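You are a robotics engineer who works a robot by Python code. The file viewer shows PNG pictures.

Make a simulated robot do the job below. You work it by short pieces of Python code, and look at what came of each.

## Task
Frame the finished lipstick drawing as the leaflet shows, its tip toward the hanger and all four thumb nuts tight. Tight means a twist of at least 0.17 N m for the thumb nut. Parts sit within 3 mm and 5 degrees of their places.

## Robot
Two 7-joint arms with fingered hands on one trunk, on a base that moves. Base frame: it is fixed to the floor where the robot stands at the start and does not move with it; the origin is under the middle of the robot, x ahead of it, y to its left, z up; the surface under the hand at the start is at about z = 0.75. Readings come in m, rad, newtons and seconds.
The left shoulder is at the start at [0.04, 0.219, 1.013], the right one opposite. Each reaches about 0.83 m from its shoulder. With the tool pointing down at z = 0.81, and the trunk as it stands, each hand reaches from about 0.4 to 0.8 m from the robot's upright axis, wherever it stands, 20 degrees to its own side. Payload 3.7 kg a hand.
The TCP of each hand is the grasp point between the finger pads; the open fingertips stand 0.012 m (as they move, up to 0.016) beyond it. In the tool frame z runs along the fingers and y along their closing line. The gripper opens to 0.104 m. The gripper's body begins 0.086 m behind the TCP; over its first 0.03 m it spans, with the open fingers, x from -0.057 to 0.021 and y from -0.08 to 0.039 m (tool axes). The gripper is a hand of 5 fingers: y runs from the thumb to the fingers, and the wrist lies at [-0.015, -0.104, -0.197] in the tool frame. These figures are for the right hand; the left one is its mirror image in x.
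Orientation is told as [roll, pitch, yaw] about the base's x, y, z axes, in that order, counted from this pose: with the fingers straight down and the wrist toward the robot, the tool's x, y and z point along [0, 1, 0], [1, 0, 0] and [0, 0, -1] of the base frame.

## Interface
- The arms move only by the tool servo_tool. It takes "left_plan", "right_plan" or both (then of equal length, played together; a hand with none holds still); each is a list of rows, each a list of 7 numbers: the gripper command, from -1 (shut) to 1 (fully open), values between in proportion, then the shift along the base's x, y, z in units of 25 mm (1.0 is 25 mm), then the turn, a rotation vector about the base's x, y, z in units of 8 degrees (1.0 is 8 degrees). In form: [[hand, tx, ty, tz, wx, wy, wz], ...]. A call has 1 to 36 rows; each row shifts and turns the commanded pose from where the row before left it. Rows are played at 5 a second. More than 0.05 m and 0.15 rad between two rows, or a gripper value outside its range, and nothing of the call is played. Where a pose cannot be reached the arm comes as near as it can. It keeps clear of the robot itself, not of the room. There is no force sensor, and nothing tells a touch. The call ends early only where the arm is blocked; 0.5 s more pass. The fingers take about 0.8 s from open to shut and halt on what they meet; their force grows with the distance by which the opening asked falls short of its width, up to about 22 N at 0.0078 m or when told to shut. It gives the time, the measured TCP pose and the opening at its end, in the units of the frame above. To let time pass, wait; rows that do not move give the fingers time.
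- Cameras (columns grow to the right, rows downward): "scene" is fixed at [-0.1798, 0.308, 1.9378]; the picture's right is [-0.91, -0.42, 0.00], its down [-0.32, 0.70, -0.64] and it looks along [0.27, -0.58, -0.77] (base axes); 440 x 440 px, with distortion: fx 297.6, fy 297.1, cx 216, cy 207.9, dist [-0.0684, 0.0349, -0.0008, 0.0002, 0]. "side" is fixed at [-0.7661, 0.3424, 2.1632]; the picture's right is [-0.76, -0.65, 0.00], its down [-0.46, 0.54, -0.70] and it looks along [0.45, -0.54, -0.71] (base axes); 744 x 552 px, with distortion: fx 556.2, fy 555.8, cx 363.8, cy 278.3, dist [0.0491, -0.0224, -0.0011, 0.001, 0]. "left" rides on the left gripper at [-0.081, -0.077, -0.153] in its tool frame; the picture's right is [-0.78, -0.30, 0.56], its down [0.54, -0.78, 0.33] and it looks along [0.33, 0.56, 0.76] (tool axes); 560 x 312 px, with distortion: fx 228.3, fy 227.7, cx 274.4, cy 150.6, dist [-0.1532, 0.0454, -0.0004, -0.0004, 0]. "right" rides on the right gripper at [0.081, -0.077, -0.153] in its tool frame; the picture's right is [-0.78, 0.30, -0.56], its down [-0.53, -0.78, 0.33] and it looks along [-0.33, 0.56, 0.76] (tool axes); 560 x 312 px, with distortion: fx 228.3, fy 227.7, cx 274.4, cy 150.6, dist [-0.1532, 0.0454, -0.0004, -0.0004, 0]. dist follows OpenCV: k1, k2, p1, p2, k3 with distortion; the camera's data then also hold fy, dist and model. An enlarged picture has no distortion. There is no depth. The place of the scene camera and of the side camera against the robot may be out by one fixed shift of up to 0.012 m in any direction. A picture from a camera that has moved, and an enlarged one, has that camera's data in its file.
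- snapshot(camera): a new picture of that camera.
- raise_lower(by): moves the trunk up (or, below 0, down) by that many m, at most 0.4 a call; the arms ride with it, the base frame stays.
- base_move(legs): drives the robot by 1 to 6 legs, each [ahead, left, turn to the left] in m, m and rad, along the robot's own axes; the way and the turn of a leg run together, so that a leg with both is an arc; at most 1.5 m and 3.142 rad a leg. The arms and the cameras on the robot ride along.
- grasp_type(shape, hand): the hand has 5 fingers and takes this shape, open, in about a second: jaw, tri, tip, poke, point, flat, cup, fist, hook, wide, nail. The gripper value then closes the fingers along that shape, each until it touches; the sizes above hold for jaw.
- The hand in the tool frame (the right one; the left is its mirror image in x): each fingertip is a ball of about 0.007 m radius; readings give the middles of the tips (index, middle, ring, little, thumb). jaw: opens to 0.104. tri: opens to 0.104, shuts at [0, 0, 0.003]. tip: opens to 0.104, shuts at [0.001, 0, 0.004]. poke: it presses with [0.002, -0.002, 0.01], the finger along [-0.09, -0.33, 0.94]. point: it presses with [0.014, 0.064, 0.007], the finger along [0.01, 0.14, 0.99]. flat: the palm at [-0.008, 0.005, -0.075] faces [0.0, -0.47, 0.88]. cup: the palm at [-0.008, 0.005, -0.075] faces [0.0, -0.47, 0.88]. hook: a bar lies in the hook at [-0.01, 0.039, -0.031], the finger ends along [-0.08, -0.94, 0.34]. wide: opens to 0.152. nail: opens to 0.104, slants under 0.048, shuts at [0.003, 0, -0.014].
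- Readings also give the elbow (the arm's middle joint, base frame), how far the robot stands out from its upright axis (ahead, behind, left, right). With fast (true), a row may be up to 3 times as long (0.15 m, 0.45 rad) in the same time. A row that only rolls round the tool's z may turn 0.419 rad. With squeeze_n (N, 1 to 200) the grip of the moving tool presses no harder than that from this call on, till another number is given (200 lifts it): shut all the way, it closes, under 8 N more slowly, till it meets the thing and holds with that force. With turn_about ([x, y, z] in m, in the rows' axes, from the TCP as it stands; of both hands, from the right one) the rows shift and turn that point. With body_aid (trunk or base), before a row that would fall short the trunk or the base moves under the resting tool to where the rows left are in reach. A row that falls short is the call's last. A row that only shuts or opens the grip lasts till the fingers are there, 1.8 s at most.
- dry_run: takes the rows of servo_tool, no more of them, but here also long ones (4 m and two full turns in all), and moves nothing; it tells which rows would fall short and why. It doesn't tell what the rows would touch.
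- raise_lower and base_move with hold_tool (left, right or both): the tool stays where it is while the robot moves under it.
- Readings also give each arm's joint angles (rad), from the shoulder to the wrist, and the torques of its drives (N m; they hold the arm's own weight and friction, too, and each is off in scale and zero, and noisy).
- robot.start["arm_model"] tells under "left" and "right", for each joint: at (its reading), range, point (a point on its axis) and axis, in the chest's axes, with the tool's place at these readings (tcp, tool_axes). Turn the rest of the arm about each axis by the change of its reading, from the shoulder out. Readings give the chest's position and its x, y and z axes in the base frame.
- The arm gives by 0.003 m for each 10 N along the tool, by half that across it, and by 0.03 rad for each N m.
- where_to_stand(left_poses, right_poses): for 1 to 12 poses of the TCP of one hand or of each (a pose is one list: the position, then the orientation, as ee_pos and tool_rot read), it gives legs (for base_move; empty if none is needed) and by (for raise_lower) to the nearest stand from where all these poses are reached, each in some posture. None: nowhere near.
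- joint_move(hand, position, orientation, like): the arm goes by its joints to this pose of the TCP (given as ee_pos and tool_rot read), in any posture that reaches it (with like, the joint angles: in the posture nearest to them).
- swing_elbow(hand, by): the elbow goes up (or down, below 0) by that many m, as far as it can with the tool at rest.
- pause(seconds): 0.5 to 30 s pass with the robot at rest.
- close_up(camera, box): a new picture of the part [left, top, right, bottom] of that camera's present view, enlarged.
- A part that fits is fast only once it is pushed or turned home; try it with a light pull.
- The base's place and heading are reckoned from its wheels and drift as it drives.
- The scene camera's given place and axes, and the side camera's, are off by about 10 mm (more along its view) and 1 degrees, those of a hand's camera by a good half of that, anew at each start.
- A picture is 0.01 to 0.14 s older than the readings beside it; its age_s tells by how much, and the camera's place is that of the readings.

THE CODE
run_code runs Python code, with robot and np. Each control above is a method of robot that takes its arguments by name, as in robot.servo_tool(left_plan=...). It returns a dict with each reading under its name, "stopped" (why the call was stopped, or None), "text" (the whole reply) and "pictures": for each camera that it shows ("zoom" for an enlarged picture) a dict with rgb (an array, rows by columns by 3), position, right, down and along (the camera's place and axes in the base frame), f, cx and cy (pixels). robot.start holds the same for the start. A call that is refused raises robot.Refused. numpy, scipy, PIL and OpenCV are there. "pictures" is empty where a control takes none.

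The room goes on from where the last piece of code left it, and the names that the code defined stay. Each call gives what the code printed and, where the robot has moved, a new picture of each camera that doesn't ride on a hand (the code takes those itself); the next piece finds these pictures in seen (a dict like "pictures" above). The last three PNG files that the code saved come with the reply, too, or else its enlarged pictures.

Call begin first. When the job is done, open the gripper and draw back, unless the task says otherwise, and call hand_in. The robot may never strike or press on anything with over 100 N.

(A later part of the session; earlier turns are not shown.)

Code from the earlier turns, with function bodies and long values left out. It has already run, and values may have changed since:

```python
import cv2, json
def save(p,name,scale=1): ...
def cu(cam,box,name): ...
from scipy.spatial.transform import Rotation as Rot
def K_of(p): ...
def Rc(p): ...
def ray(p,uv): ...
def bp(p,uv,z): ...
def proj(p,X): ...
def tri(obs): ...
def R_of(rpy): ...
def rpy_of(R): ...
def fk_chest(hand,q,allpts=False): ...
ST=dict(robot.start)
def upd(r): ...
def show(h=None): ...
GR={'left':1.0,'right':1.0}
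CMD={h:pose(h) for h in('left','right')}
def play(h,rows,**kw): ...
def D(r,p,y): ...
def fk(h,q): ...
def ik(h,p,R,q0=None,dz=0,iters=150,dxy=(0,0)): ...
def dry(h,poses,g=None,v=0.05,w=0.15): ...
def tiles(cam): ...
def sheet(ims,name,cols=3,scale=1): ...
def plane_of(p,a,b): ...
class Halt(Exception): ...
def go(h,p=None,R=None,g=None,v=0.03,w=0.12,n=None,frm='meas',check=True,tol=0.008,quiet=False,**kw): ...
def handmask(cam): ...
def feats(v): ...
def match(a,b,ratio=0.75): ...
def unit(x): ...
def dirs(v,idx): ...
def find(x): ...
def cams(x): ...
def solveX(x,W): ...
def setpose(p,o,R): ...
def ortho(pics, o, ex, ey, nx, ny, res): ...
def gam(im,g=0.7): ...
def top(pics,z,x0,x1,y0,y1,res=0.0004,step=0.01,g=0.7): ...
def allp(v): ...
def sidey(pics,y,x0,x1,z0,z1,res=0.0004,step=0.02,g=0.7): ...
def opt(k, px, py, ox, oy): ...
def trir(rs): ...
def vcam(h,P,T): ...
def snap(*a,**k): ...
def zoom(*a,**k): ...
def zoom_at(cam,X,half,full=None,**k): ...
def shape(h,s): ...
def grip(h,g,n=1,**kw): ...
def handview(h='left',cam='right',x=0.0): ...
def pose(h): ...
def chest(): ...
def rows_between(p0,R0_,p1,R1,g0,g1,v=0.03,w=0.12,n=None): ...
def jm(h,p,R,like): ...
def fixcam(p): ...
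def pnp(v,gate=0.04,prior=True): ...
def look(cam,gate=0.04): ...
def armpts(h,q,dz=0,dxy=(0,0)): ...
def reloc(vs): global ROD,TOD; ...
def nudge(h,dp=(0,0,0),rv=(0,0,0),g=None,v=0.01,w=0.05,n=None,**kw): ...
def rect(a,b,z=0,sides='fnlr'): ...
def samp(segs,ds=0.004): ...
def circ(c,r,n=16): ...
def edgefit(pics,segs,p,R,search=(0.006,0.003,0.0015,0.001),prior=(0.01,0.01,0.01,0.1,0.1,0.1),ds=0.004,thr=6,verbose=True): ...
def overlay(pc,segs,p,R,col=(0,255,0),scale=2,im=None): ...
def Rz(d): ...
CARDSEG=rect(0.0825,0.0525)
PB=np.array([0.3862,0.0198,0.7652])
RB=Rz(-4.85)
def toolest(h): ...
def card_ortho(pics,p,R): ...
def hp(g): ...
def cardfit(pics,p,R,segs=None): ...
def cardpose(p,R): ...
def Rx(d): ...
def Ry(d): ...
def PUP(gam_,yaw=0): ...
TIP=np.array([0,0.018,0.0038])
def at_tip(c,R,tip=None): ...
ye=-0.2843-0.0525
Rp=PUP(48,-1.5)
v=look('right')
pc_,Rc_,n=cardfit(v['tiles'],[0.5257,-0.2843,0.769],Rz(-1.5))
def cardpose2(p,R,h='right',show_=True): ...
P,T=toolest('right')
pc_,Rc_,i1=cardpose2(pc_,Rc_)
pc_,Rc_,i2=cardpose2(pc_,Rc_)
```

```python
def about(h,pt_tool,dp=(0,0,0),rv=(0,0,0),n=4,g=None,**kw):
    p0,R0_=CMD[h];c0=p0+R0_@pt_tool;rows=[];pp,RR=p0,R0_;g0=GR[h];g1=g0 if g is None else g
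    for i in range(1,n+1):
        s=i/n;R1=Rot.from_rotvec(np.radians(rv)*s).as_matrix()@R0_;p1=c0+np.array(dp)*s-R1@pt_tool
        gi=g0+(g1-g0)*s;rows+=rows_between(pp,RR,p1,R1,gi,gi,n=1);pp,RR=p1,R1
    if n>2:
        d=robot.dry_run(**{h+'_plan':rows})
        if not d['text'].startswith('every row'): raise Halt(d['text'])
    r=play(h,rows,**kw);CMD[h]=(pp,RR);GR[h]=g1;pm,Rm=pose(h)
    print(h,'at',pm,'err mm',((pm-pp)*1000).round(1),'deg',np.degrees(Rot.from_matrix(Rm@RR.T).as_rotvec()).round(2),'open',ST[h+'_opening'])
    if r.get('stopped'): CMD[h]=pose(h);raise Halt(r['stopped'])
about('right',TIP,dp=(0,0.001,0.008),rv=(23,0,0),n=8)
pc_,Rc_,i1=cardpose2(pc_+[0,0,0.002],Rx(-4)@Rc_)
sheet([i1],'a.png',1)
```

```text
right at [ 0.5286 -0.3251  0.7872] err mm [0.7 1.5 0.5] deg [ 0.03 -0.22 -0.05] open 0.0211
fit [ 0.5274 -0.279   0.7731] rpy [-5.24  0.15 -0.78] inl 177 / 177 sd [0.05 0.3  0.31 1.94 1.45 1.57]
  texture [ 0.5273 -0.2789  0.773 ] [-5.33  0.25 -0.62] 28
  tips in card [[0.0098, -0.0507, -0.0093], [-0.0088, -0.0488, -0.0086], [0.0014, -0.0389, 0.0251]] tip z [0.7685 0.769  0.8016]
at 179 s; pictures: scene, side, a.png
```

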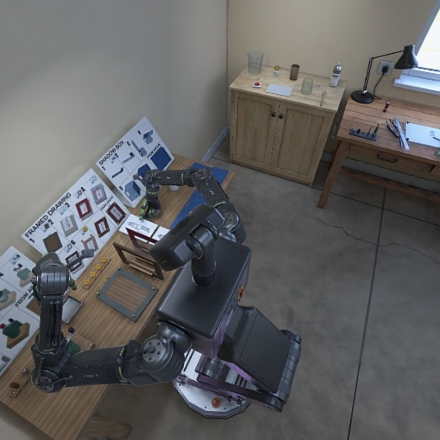

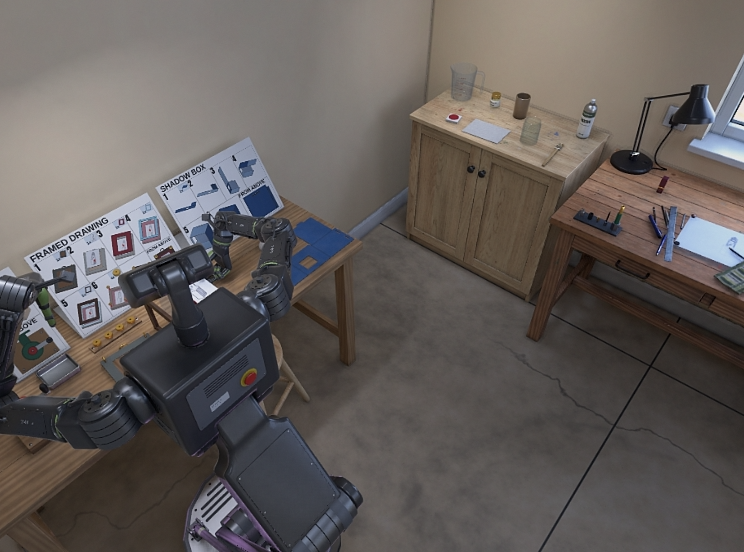

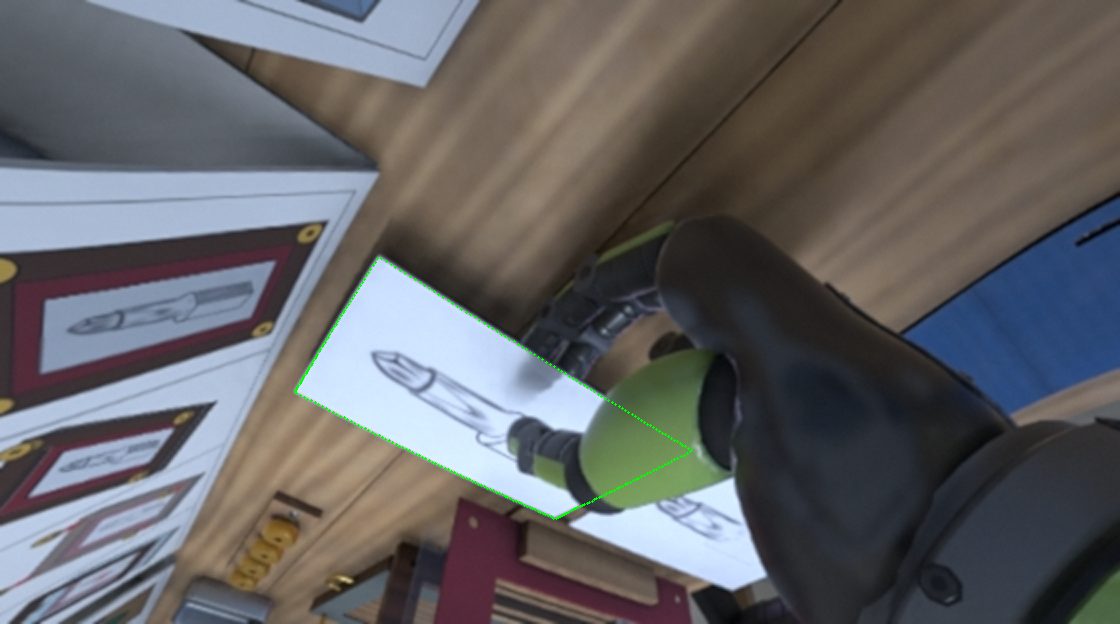

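```python
about('right',TIP,dp=(0,0.008,0.001),rv=(5,0,0),n=2)
pc_,Rc_,i1=cardpose2(pc_+[0,0.003,0.0],Rc_)
sheet([i1],'a.png',1)
```

```text
right at [ 0.528  -0.3203  0.7895] err mm [ 0.1 -0.2  1.5] deg [-0.37 -0.16  0.  ] open 0.0198
fit [ 0.5276 -0.2752  0.7747] rpy [-7.41  0.01 -0.73] inl 174 / 174 sd [0.05 0.44 0.39 2.04 1.33 1.62]
  texture [ 0.5275 -0.275   0.7745] [-7.43  0.14 -0.5 ] 29
  tips in card [[0.01, -0.0486, -0.0106], [-0.0084, -0.0473, -0.009], [0.0017, -0.041, 0.0249]] tip z [0.7705 0.7719 0.8047]
at 180 s; pictures: scene, side, a.png
```

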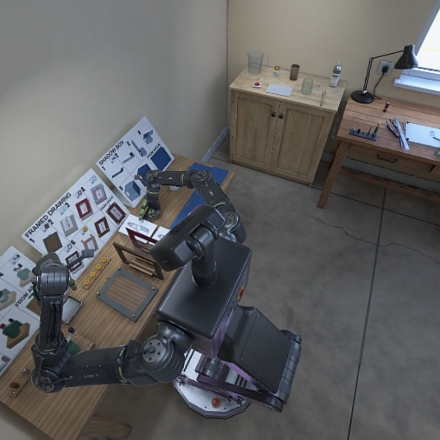

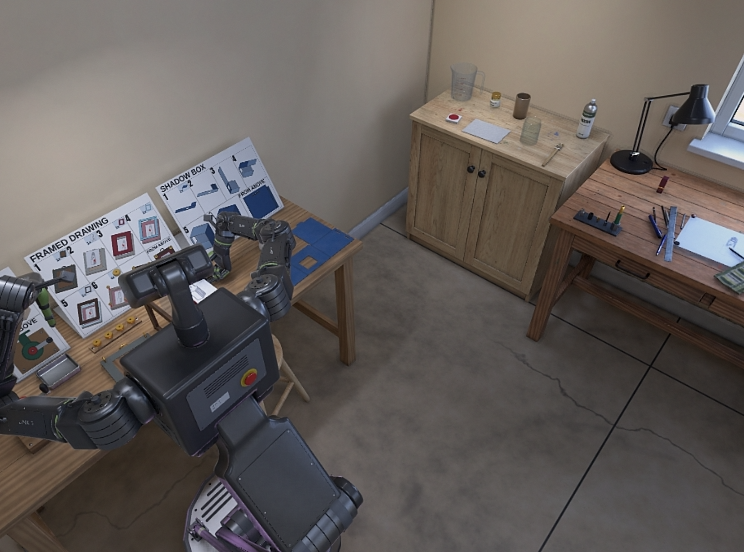

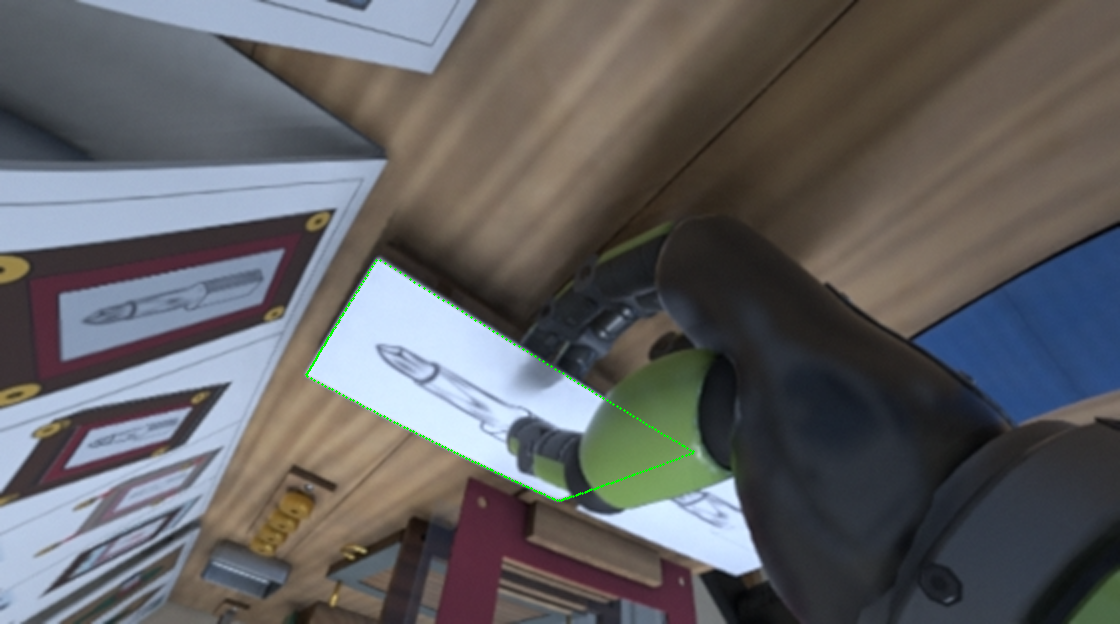

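```python
about('right',TIP,dp=(0,0.009,-0.001),n=1)
pc_,Rc_,i1=cardpose2(pc_+[0,0.004,0.0],Rc_)
sheet([i1],'a.png',1)
```

```text
right at [ 0.5276 -0.3115  0.79  ] err mm [-0.3 -0.4  3. ] deg [-0.49 -0.13 -0.  ] open 0.0203
fit [ 0.5263 -0.2719  0.7734] rpy [-9.06 -0.07 -1.53] inl 173 / 173 sd [ 0.2   7.08  6.73 31.97  1.49  1.53]
  texture [ 0.5263 -0.2719  0.7734] [-9.17 -0.02 -1.42] 33
  tips in card [[0.0105, -0.0422, -0.0101], [-0.0078, -0.0411, -0.0085], [0.0022, -0.0356, 0.0255]] tip z [0.77   0.7714 0.8042]
at 180 s; pictures: scene, side, a.png
```

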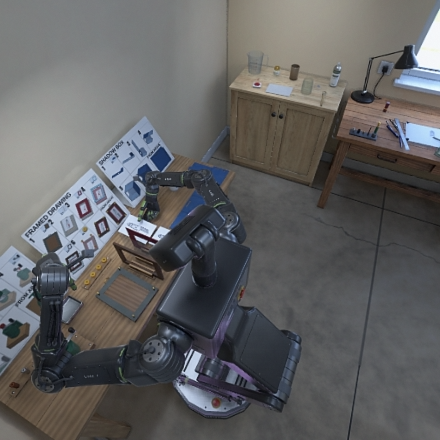

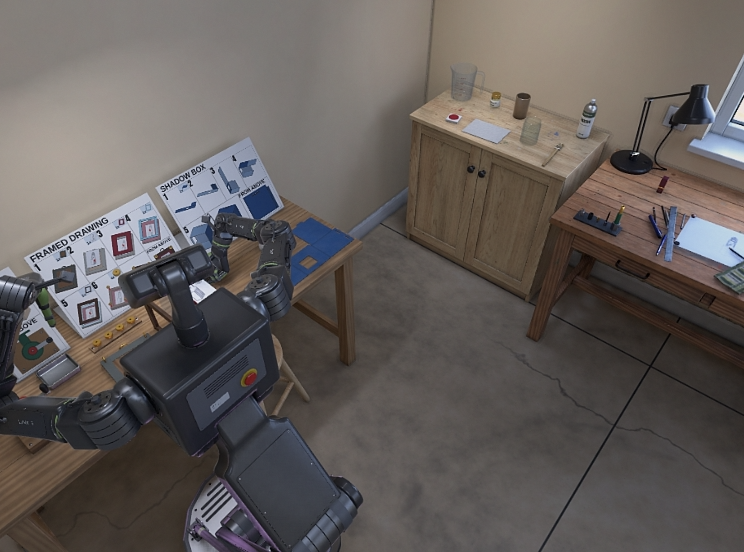

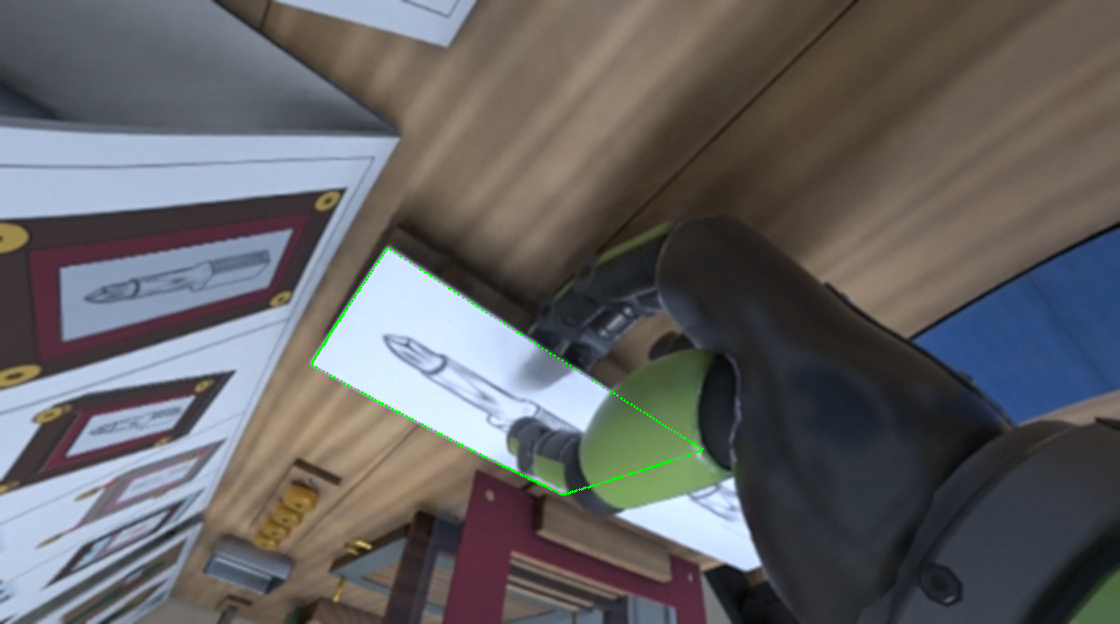

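```python
grip('right',-1,squeeze_n=8)
pc_,Rc_,i1=cardpose2(pc_+[0,0.0,0.004],Rx(-7)@Rc_)
nudge('right',(0,-0.003,0.022),v=0.008);print(ST['right_fingertips'])
pc_,Rc_,i2=cardpose2(pc_+[0,-0.003,0.02],Rx(-3)@Rc_)
upd(robot.pause(seconds=2));print(ST['right_fingertips'])
pc_,Rc_,i2=cardpose2(pc_,Rc_)
sheet([i1,i2],'a.png',1)
```

```text
right open 0.0 [[0.0082, 0.0049, 0.0039], [-0.008, 0.0061, 0.0033], [-0.0251, -0.0071, -0.0589], [-0.0361, -0.0078, -0.0644], [0.0, -0.0067, 0.0024]]
fit [ 0.5267 -0.2723  0.78  ] rpy [-16.09  -0.39  -2.01] inl 164 / 174 sd [0.06 0.29 0.24 0.96 1.3  1.56]
  texture [ 0.5268 -0.2665  0.7751] [-15.17  -0.32  -1.91] 31
  tips in card [[0.0095, -0.0335, -0.0103], [-0.0067, -0.0345, -0.0113], [0.0015, -0.0344, 0.0014]] tip z [0.7795 0.7787 0.791 ]
right at [ 0.5291 -0.3114  0.8069] err mm [ 1.2  2.7 -2.1] deg [-0.03 -0.08  0.04] open 0.0 elbow [0.2337, -0.4507, 1.0657]
[[0.0085, 0.0047, 0.0039], [-0.0091, 0.0056, 0.0035], [-0.0254, -0.0046, -0.0646], [-0.037, -0.0063, -0.0696], [-0.0002, -0.0066, 0.003]]
fit [ 0.5271 -0.2796  0.8027] rpy [-19.49  -1.7   -1.37] inl 159 / 181 sd [0.05 0.28 0.22 0.81 1.28 1.54]
  texture [ 0.5274 -0.2693  0.7939] [-18.03  -1.76  -1.39] 29
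  tips in card [[0.0096, -0.0277, -0.0126], [-0.008, -0.0284, -0.0128], [0.0014, -0.0286, -0.0009]] tip z [0.8004 0.7999 0.8114]
[[0.0085, 0.0047, 0.0039], [-0.0091, 0.0056, 0.0035], [-0.0256, -0.0045, -0.0655], [-0.037, -0.0063, -0.0696], [-0.0002, -0.0066, 0.003]]
fit [ 0.5268 -0.2799  0.8031] rpy [-19.47  -1.71  -1.34] inl 161 / 177 sd [0.05 0.28 0.22 0.82 1.29 1.54]
  texture [ 0.527  -0.2696  0.7944] [-17.99  -1.75  -1.32] 29
  tips in card [[0.0096, -0.0277, -0.0126], [-0.008, -0.0284, -0.0128], [0.0013, -0.0286, -0.0009]] tip z [0.8008 0.8003 0.8118]
at 185 s; pictures: scene, side, a.png
```

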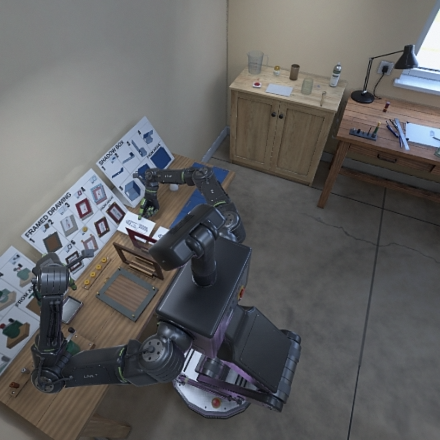

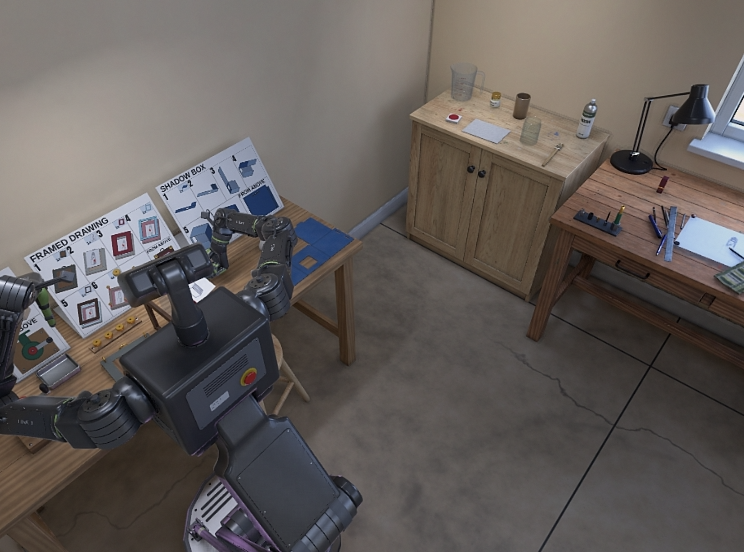

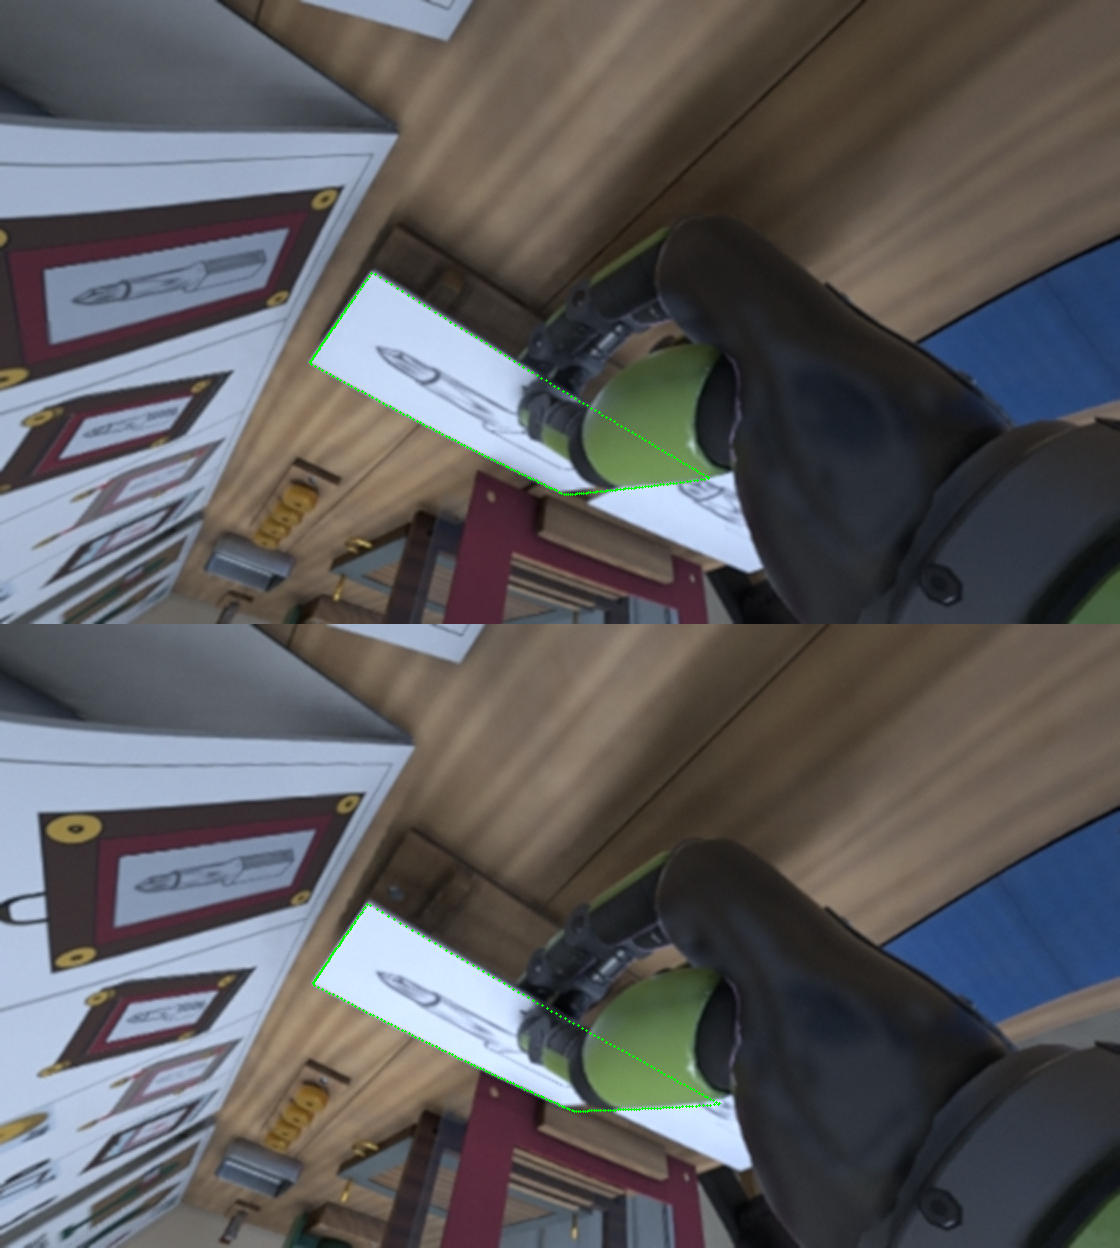

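```python
P,T=toolest('right');CIN=(T.T@(np.array([0.527,-0.2696,0.7944])-P),T.T@Rot.from_euler('xyz',[-17.99,-1.75,-1.32],degrees=True).as_matrix());print(CIN)
CMD['left']=pose('left')
go('left',(0.48,0.21,1.10),D(0,-20,-25),v=0.02);print(ST['stands out'])
nudge('right',(0,-0.02,0.05),v=0.015)
go('right',(0.50,-0.33,1.02),PUP(25,-1.5),v=0.025,frm='cmd')
go('right',(0.39,0.0,1.03),PUP(45,-4.85),v=0.025,frm='cmd')
a=snap('right');b=snap('left');sheet([a,b],'a.png',1,2);print(ST['right_fingertips'],ST['stands out'])
```

```text
(array([-0.0011, -0.0031,  0.0443]), array([[ 0.9991,  0.0131, -0.0395],
       [-0.039 , -0.0348, -0.9986],
       [-0.0145,  0.9993, -0.0343]]))
left at [0.4797 0.2111 1.0991] err mm [-0.3  1.1 -0.9] deg [-0.12  0.38 -0.09] open 0.1028 elbow [0.2214, 0.4447, 1.0266]
[0.572, 0.363, 0.523, 0.518]
right at [ 0.5272 -0.332   0.8577] err mm [-0.7  2.1 -1.3] deg [-0.03 -0.15 -0.18] open 0.0 elbow [0.2252, -0.4608, 1.0887]
right at [ 0.5002 -0.3278  1.0172] err mm [ 0.2  2.2 -2.8] deg [-0.14 -0.09  0.06] open 0.0 elbow [0.1918, -0.4885, 1.1544]
right at [0.3896 0.0033 1.0287] err mm [-0.4  3.3 -1.3] deg [-0.39 -0.21 -0.12] open 0.0 elbow [0.2971, -0.3442, 1.2344]
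[[0.0085, 0.0047, 0.0039], [-0.0091, 0.0056, 0.0035], [-0.0253, -0.0041, -0.0653], [-0.037, -0.0063, -0.0696], [-0.0002, -0.0066, 0.003]] [0.571, 0.364, 0.524, 0.405]
at 194 s; pictures: scene, side, a.png
```

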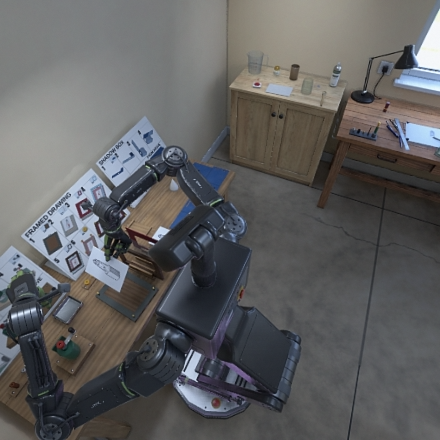

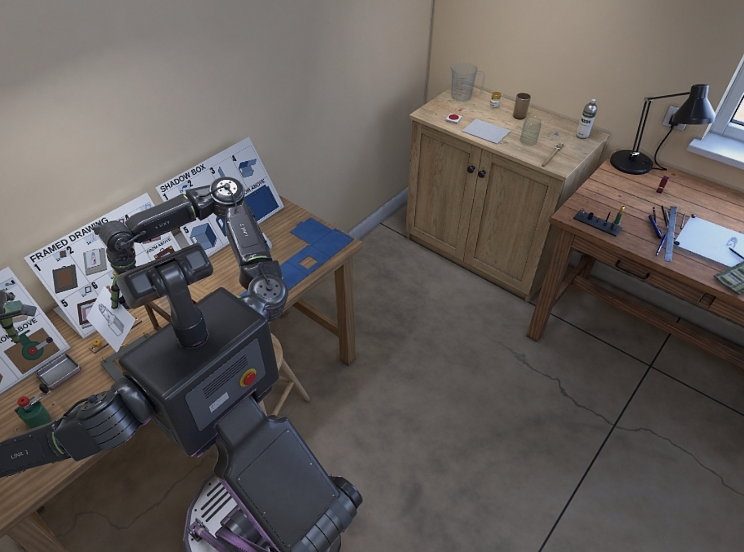

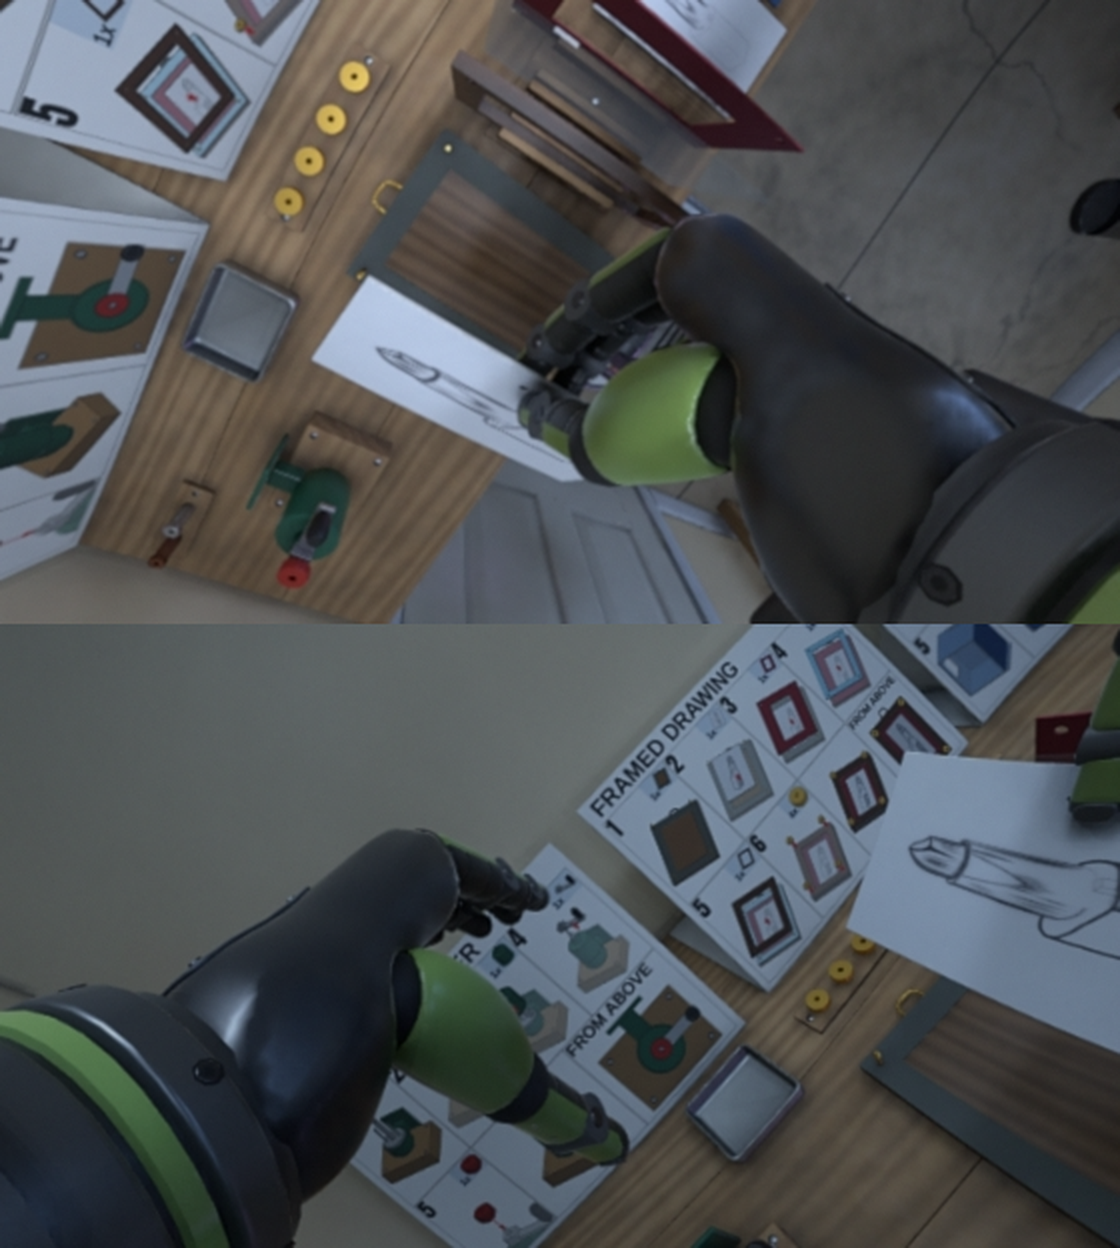

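```python
upd(robot.swing_elbow(hand='left',by=-0.05)); print(ST['left_elbow'],ST['stands out']); CMD['left']=pose('left')
go('left',(0.50,0.19,1.06),D(0,0,-25),v=0.015,w=0.06);print(ST['stands out'])
def B(bx,by,z): 
    p=PB+RB@np.array([bx,by,0.]);p[2]=z;return p
EDGE=np.array([0,0.0525,-0.0015])
def tool_for(Rcard,edge_world):
    T=Rcard@CIN[1].T;pc=edge_world-Rcard@EDGE;return pc-T@CIN[0],T
Pt,Tt=tool_for(RB@Rx(-53),B(0,0.052,0.7636+0.015));print(Pt,np.degrees(rpy_of(Tt)))
go('right',Pt+[0,0,0.1],Tt,frm='cmd',v=0.02)
go('right',Pt,Tt,frm='cmd',v=0.015)
VL=look('left');P,T=toolest('right');pc_,Rc_=P+T@CIN[0],T@CIN[1]
def leftcard(p,R):
    f=snap('left');Xo,_=samp(CARDSEG,0.02);Xw=Xo@R.T+p
    zs=[zoom_at('left',Xw[Xo[:,0]>-0.01],30,full=f),zoom_at('left',Xw[Xo[:,0]<0.01],30,full=f),zoom_at('left',[p+R@np.array([a,b,0]) for a in(-0.06,0.06) for b in(-0.02,0.02)],25,full=f)]
    for z in zs+[f]: setpose(z,VL['full']['position'],Rc(VL['full']))
    fr=snap('right');zr=zoom_at('right',[p+R@np.array([a,b,0]) for a in(-0.06,0.06) for b in(-0.02,0.02)],30,full=fr)
    p2,R2,n=cardfit([zs[2],zr],p,R)
    print('card in board',RB.T@(p2-PB),Rot.from_matrix(RB.T@R2).as_euler('xyz',degrees=True).round(2),n,'far edge',RB.T@(p2+R2@EDGE-PB))
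    im=overlay(zoom_at('left',[B(a,b,0.78) for a in(-.11,.11) for b in(-.09,.08)],30,full=f),[],p2,R2) if False else None
    zz=zoom_at('left',[B(a,b,0.78) for a in(-.11,.11) for b in(-.09,.08)],30,full=f)
    return p2,R2,[cv2.resize(zz['rgb'],None,fx=2,fy=2,interpolation=cv2.INTER_CUBIC),cv2.resize(fr['rgb'],None,fx=2,fy=2,interpolation=cv2.INTER_CUBIC)]
pc_,Rc_,ims=leftcard(pc_,Rc_);sheet(ims,'a.png',1)
```

```text
[0.254, 0.3772, 0.9774] [0.572, 0.364, 0.448, 0.405]
left at [0.4985 0.1918 1.059 ] err mm [-1.5  1.8 -1. ] deg [0.3  0.11 0.12] open 0.1028 elbow [0.282, 0.3843, 1.0339]
[0.597, 0.364, 0.461, 0.405]
[0.3873 0.0133 0.8559] [ -2.395   34.9737 -97.5793]
right at [0.3883 0.016  0.9546] err mm [ 1.1  2.6 -1.3] deg [-0.09 -0.07  0.22] open 0.0 elbow [0.3198, -0.3003, 1.212]
right at [0.3856 0.0168 0.8544] err mm [-1.6  3.4 -1.5] deg [-0.01  0.11  0.  ] open 0.0 elbow [0.3343, -0.288, 1.1638]
pnp inl 258 / 316 corr [ 1.2  0.3 -0.5  0.5 -0.3 -1.7] sd [0.23 0.19 0.2  0.29 0.58 0.31]
 tool by vision [0.4998 0.1909 1.059 ] [  0.08   0.24 -24.93]  read [0.4987 0.1918 1.0586]
card in board [0.0006 0.0237 0.0556] [-52.39  -1.95  -0.58] 74 far edge [0.0023 0.0545 0.0131]
at 199 s; pictures: scene, side, a.png
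```

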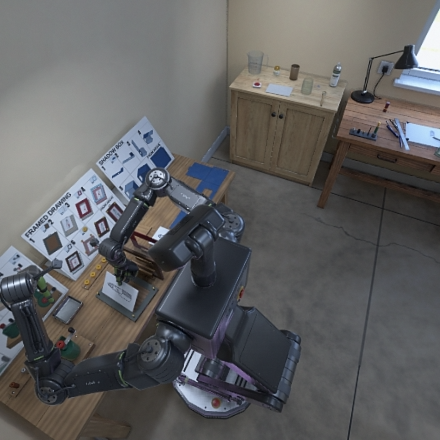

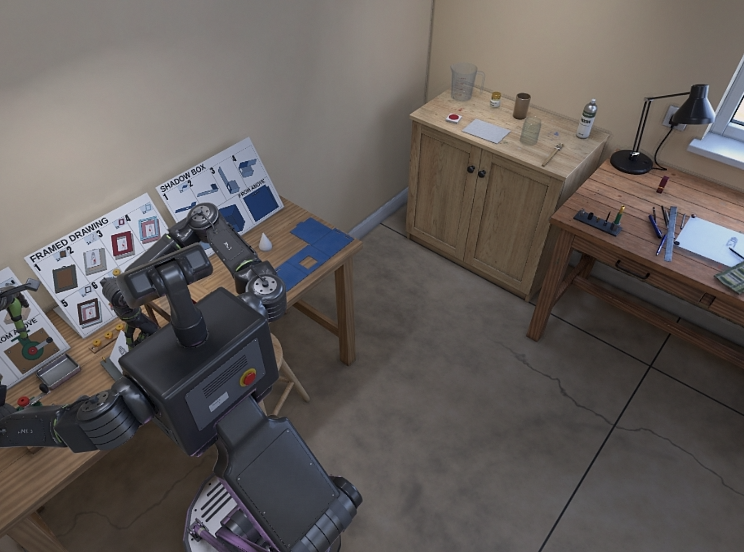

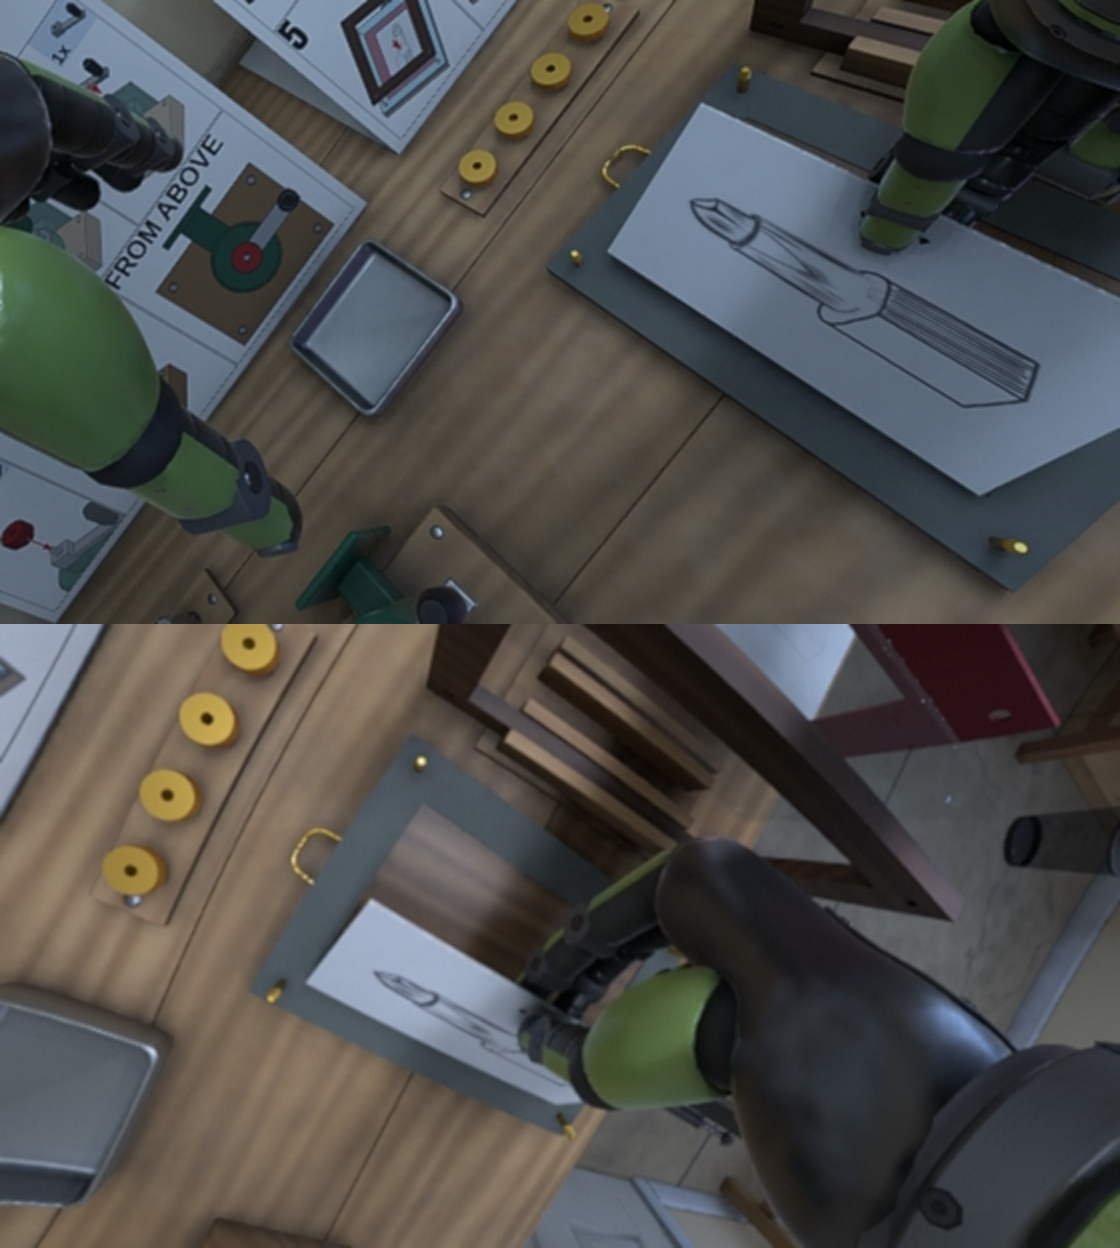

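```python
def steer(h,p_now,R_now,p_goal,R_goal,pt_obj,n=2,**kw):
    # move the held object so that its point pt_obj goes to p_goal, its axes to R_goal
    P,T=toolest(h);w=p_now+R_now@pt_obj;rv=np.degrees(Rot.from_matrix(R_goal@R_now.T).as_rotvec())
    about(h,T.T@(w-P),dp=p_goal-w,rv=rv,n=n,**kw);return p_goal-R_goal@pt_obj,R_goal
pc_,Rc_=steer('right',pc_,Rc_,B(0,0.050,0.7685),RB@Rx(-53),EDGE,n=3)
pc_,Rc_,ims=leftcard(pc_,Rc_)
pc_,Rc_=steer('right',pc_,Rc_,B(0,0.0505,0.7636),RB@Rx(-53),EDGE,n=2)
pc_,Rc_,ims=leftcard(pc_,Rc_);sheet(ims,'a.png',1)
```

```text
right at [0.3871 0.0124 0.845 ] err mm [-0.6  2.8 -1.8] deg [-0.04 -0.21 -0.2 ] open 0.0
card in board [0.0012 0.0206 0.0463] [-52.56  -0.16  -0.08] 45 far edge [0.0014 0.0514 0.0037]
right at [0.3865 0.0117 0.8402] err mm [-0.2  2.3 -1.7] deg [-0.43 -0.   -0.14] open 0.0
card in board [0.0002 0.0195 0.041 ] [-52.68   0.12  -0.23] 75 far edge [ 0.0002  0.0501 -0.0017]
at 201 s; pictures: scene, side, a.png
```

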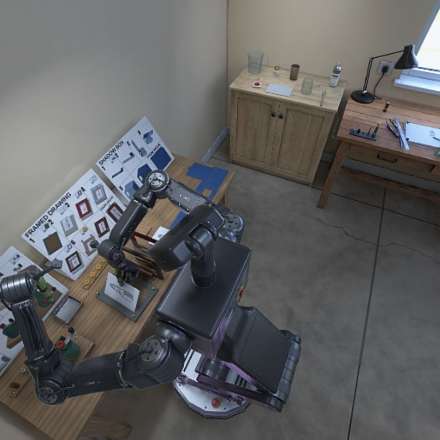

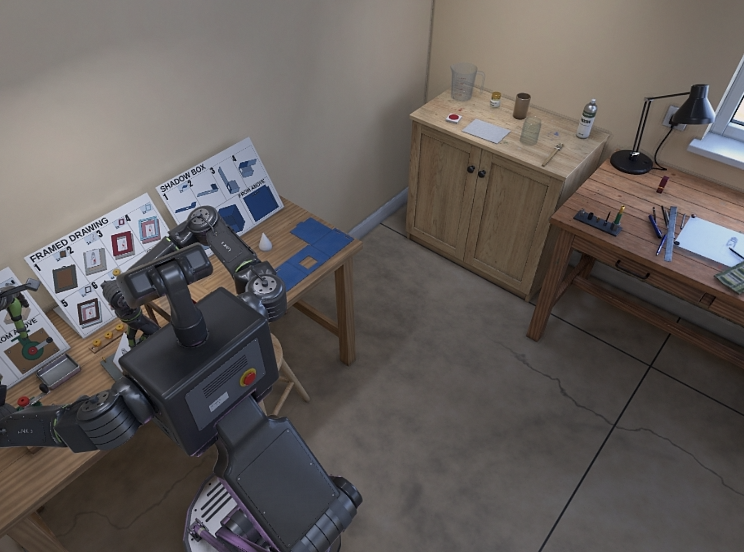

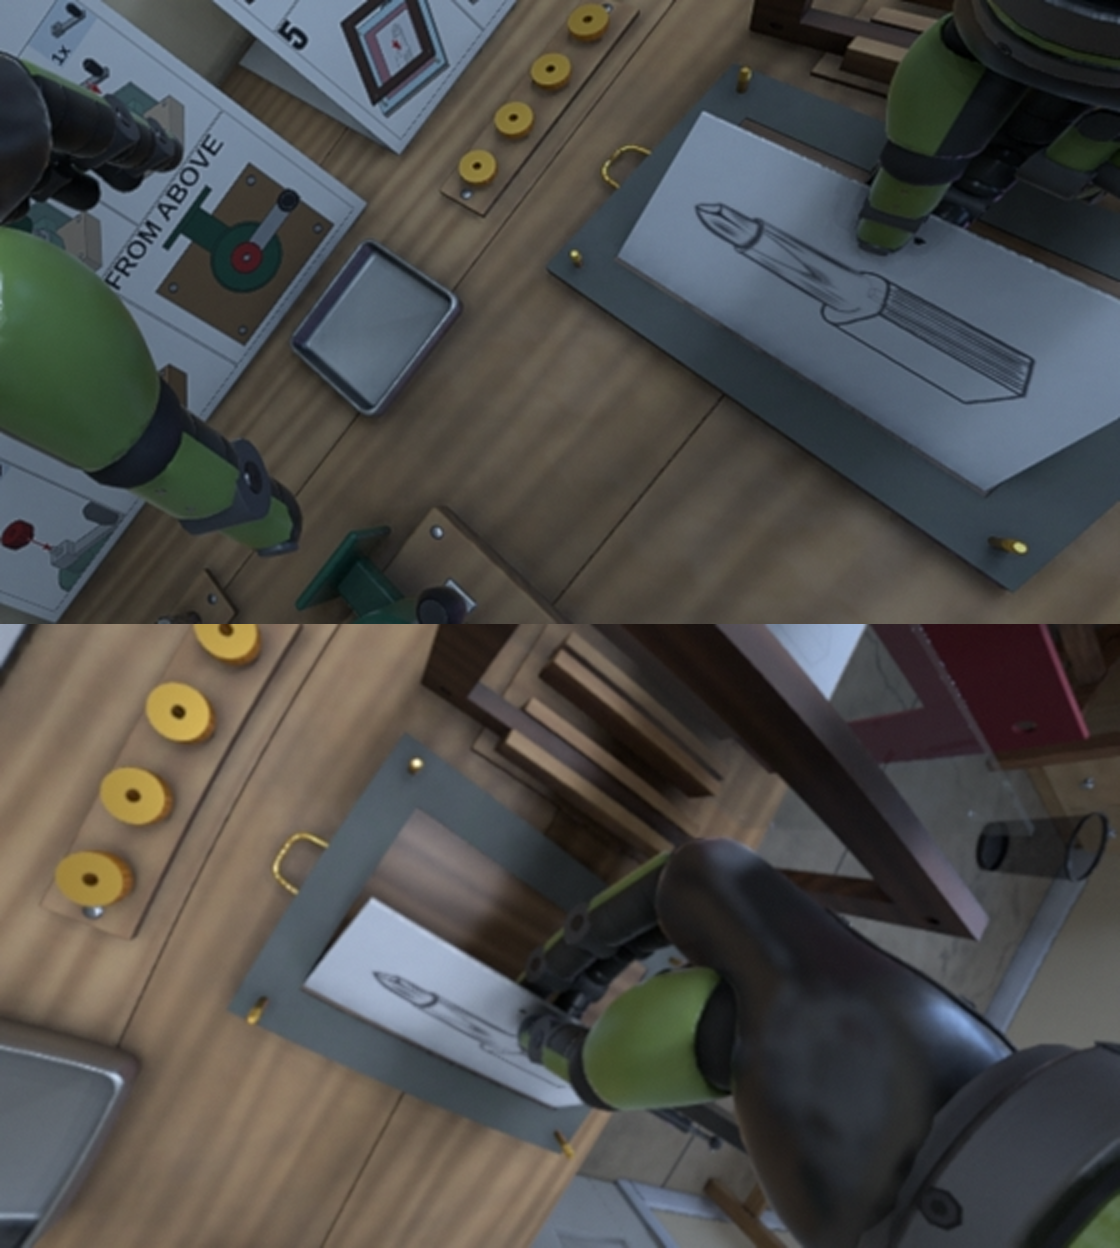

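```python
grip('right',-0.58)
pc_,Rc_,ims=leftcard(*(lambda R:(B(0,0.0505,0.7636)-R@EDGE,R))(RB@Rx(-46)))
def tipgoal(th,L): 
    t=np.radians(th);return B(0,0.0515-L*np.cos(t)-0.007*np.sin(t),0.7636+L*np.sin(t)-0.007*np.cos(t))
def tip_to(goal,rv=(0,0,0),n=2,**k):
    P,T=toolest('right');d=goal-(P+T@TIP);d-=RB[:,0]*(d@RB[:,0]);about('right',TIP,dp=d,rv=rv,n=n,**k)
P,T=toolest('right');print(RB.T@(P+T@TIP-PB),RB.T@(tipgoal(46,0.093)-PB))
ex=RB[:,0]
tip_to(tipgoal(37,0.094),rv=-2*ex,n=3);tip_to(tipgoal(28,0.0965),rv=-3*ex,n=3)
pc_,Rc_,ims=leftcard(*(lambda R:(B(0,0.0515,0.7636)-R@EDGE,R))(RB@Rx(-28)));sheet(ims,'a.png',1)
```

```text
right open 0.0231 [[0.0085, 0.0181, 0.0045], [-0.0094, 0.0183, 0.0033], [-0.0249, -0.0069, -0.0588], [-0.0365, -0.0084, -0.0629], [-0.0003, -0.0188, 0.0034]]
card in board [0.0002 0.0157 0.0376] [-45.89  -0.25  -0.17] 76 far edge [ 0.0005  0.0512 -0.0011]
[-0.0001 -0.0215  0.062 ] [-0.     -0.0181  0.0604]
right at [0.3865 0.0069 0.8278] err mm [ 0.3  3.3 -1. ] deg [-0.01 -0.24 -0.15] open 0.0232
right at [ 0.3848 -0.0027  0.8151] err mm [-0.5  3.3 -1. ] deg [-0.02 -0.01 -0.18] open 0.0232
card in board [0.0002 0.0072 0.0246] [-27.83  -0.34   0.07] 68 far edge [ 0.0003  0.0529 -0.0012]
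at 204 s; pictures: scene, side, a.png
```

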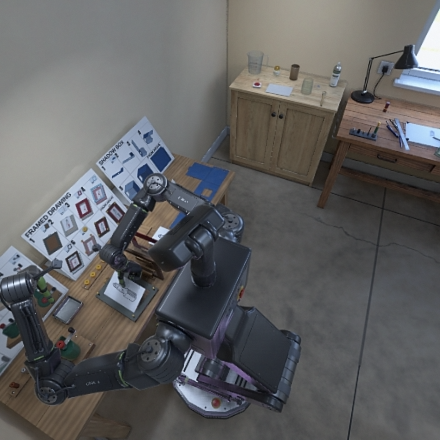

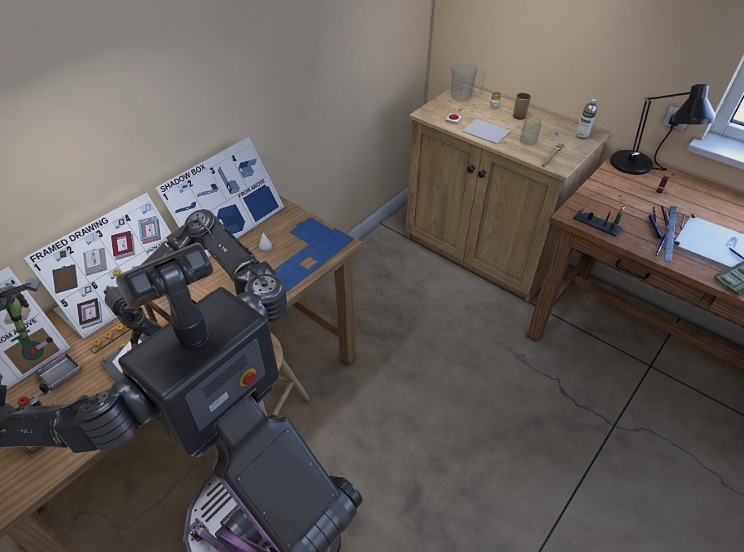

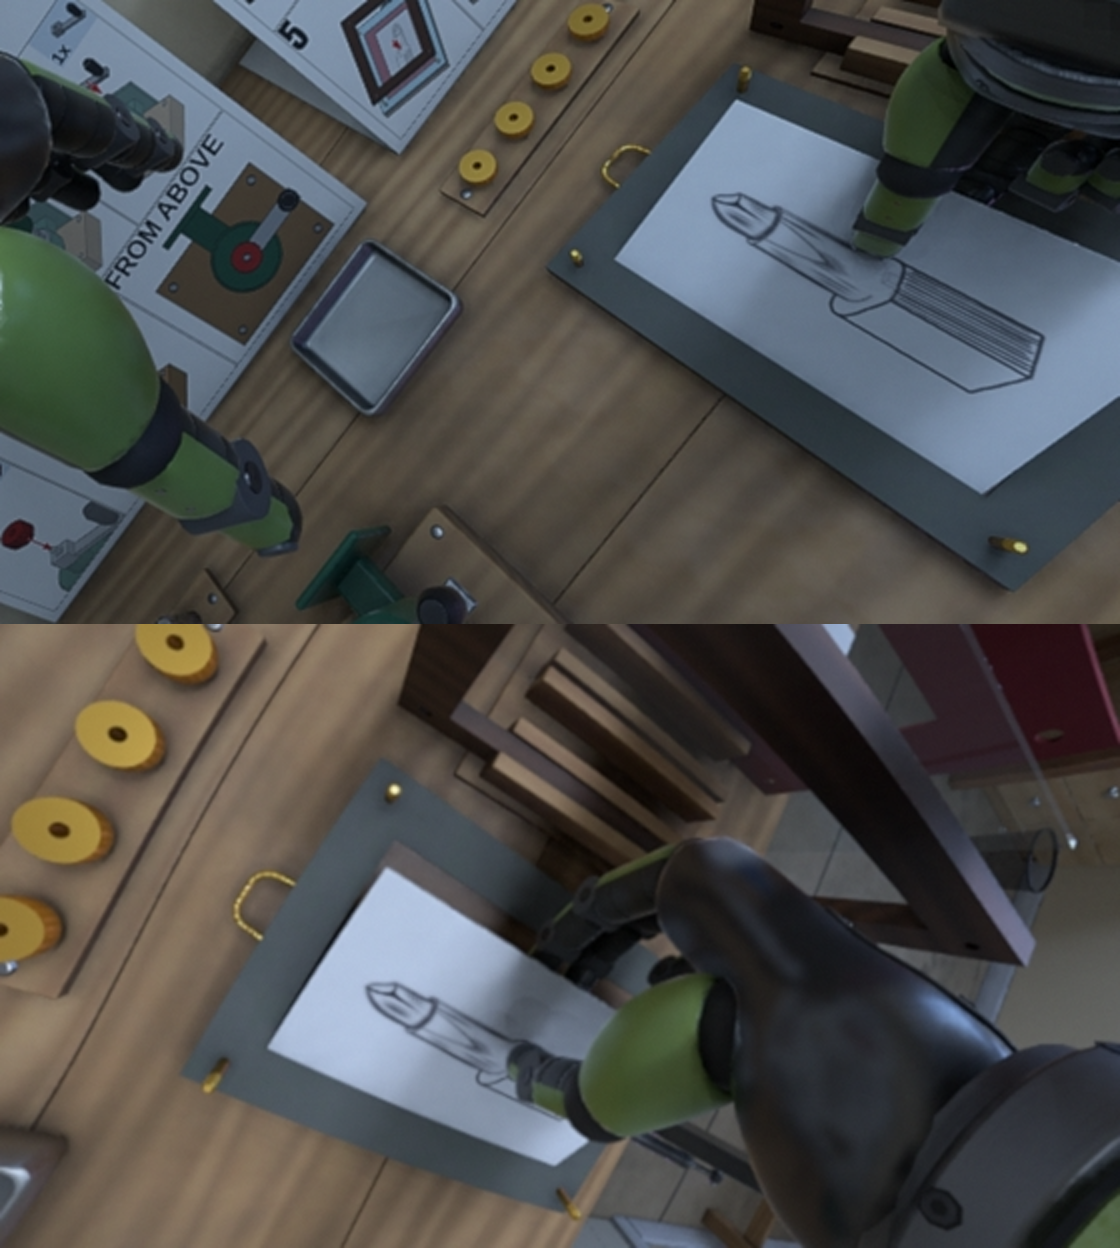

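```python
tip_to(tipgoal(19,0.099),rv=-3*ex,n=3);tip_to(tipgoal(11.5,0.102),rv=-2*ex,n=3)
pc_,Rc_,ims=leftcard(*(lambda R:(B(0,0.0525,0.7636)-R@EDGE,R))(RB@Rx(-12)));sheet(ims,'a.png',1)
P,T=toolest('right');print(RB.T@(P+T@TIP-PB),ST['right_fingertips'])
```

```text
right at [ 0.3855 -0.0099  0.8009] err mm [ 0.6  2.2 -0.6] deg [-0.23  0.04 -0.31] open 0.0232
right at [ 0.3853 -0.0142  0.7855] err mm [ 0.8  3.3 -2.6] deg [-0.18  0.04 -0.02] open 0.0232
card in board [0.0004 0.0014 0.0106] [-11.35  -0.36   0.34] 73 far edge [ 0.0002  0.0526 -0.0012]
[-0.0002 -0.0496  0.0104] [[0.0085, 0.0181, 0.0045], [-0.0094, 0.0183, 0.0033], [-0.0248, -0.0068, -0.0562], [-0.0368, -0.0082, -0.0618], [-0.0003, -0.0188, 0.0034]]
at 206 s; pictures: scene, side, a.png
```

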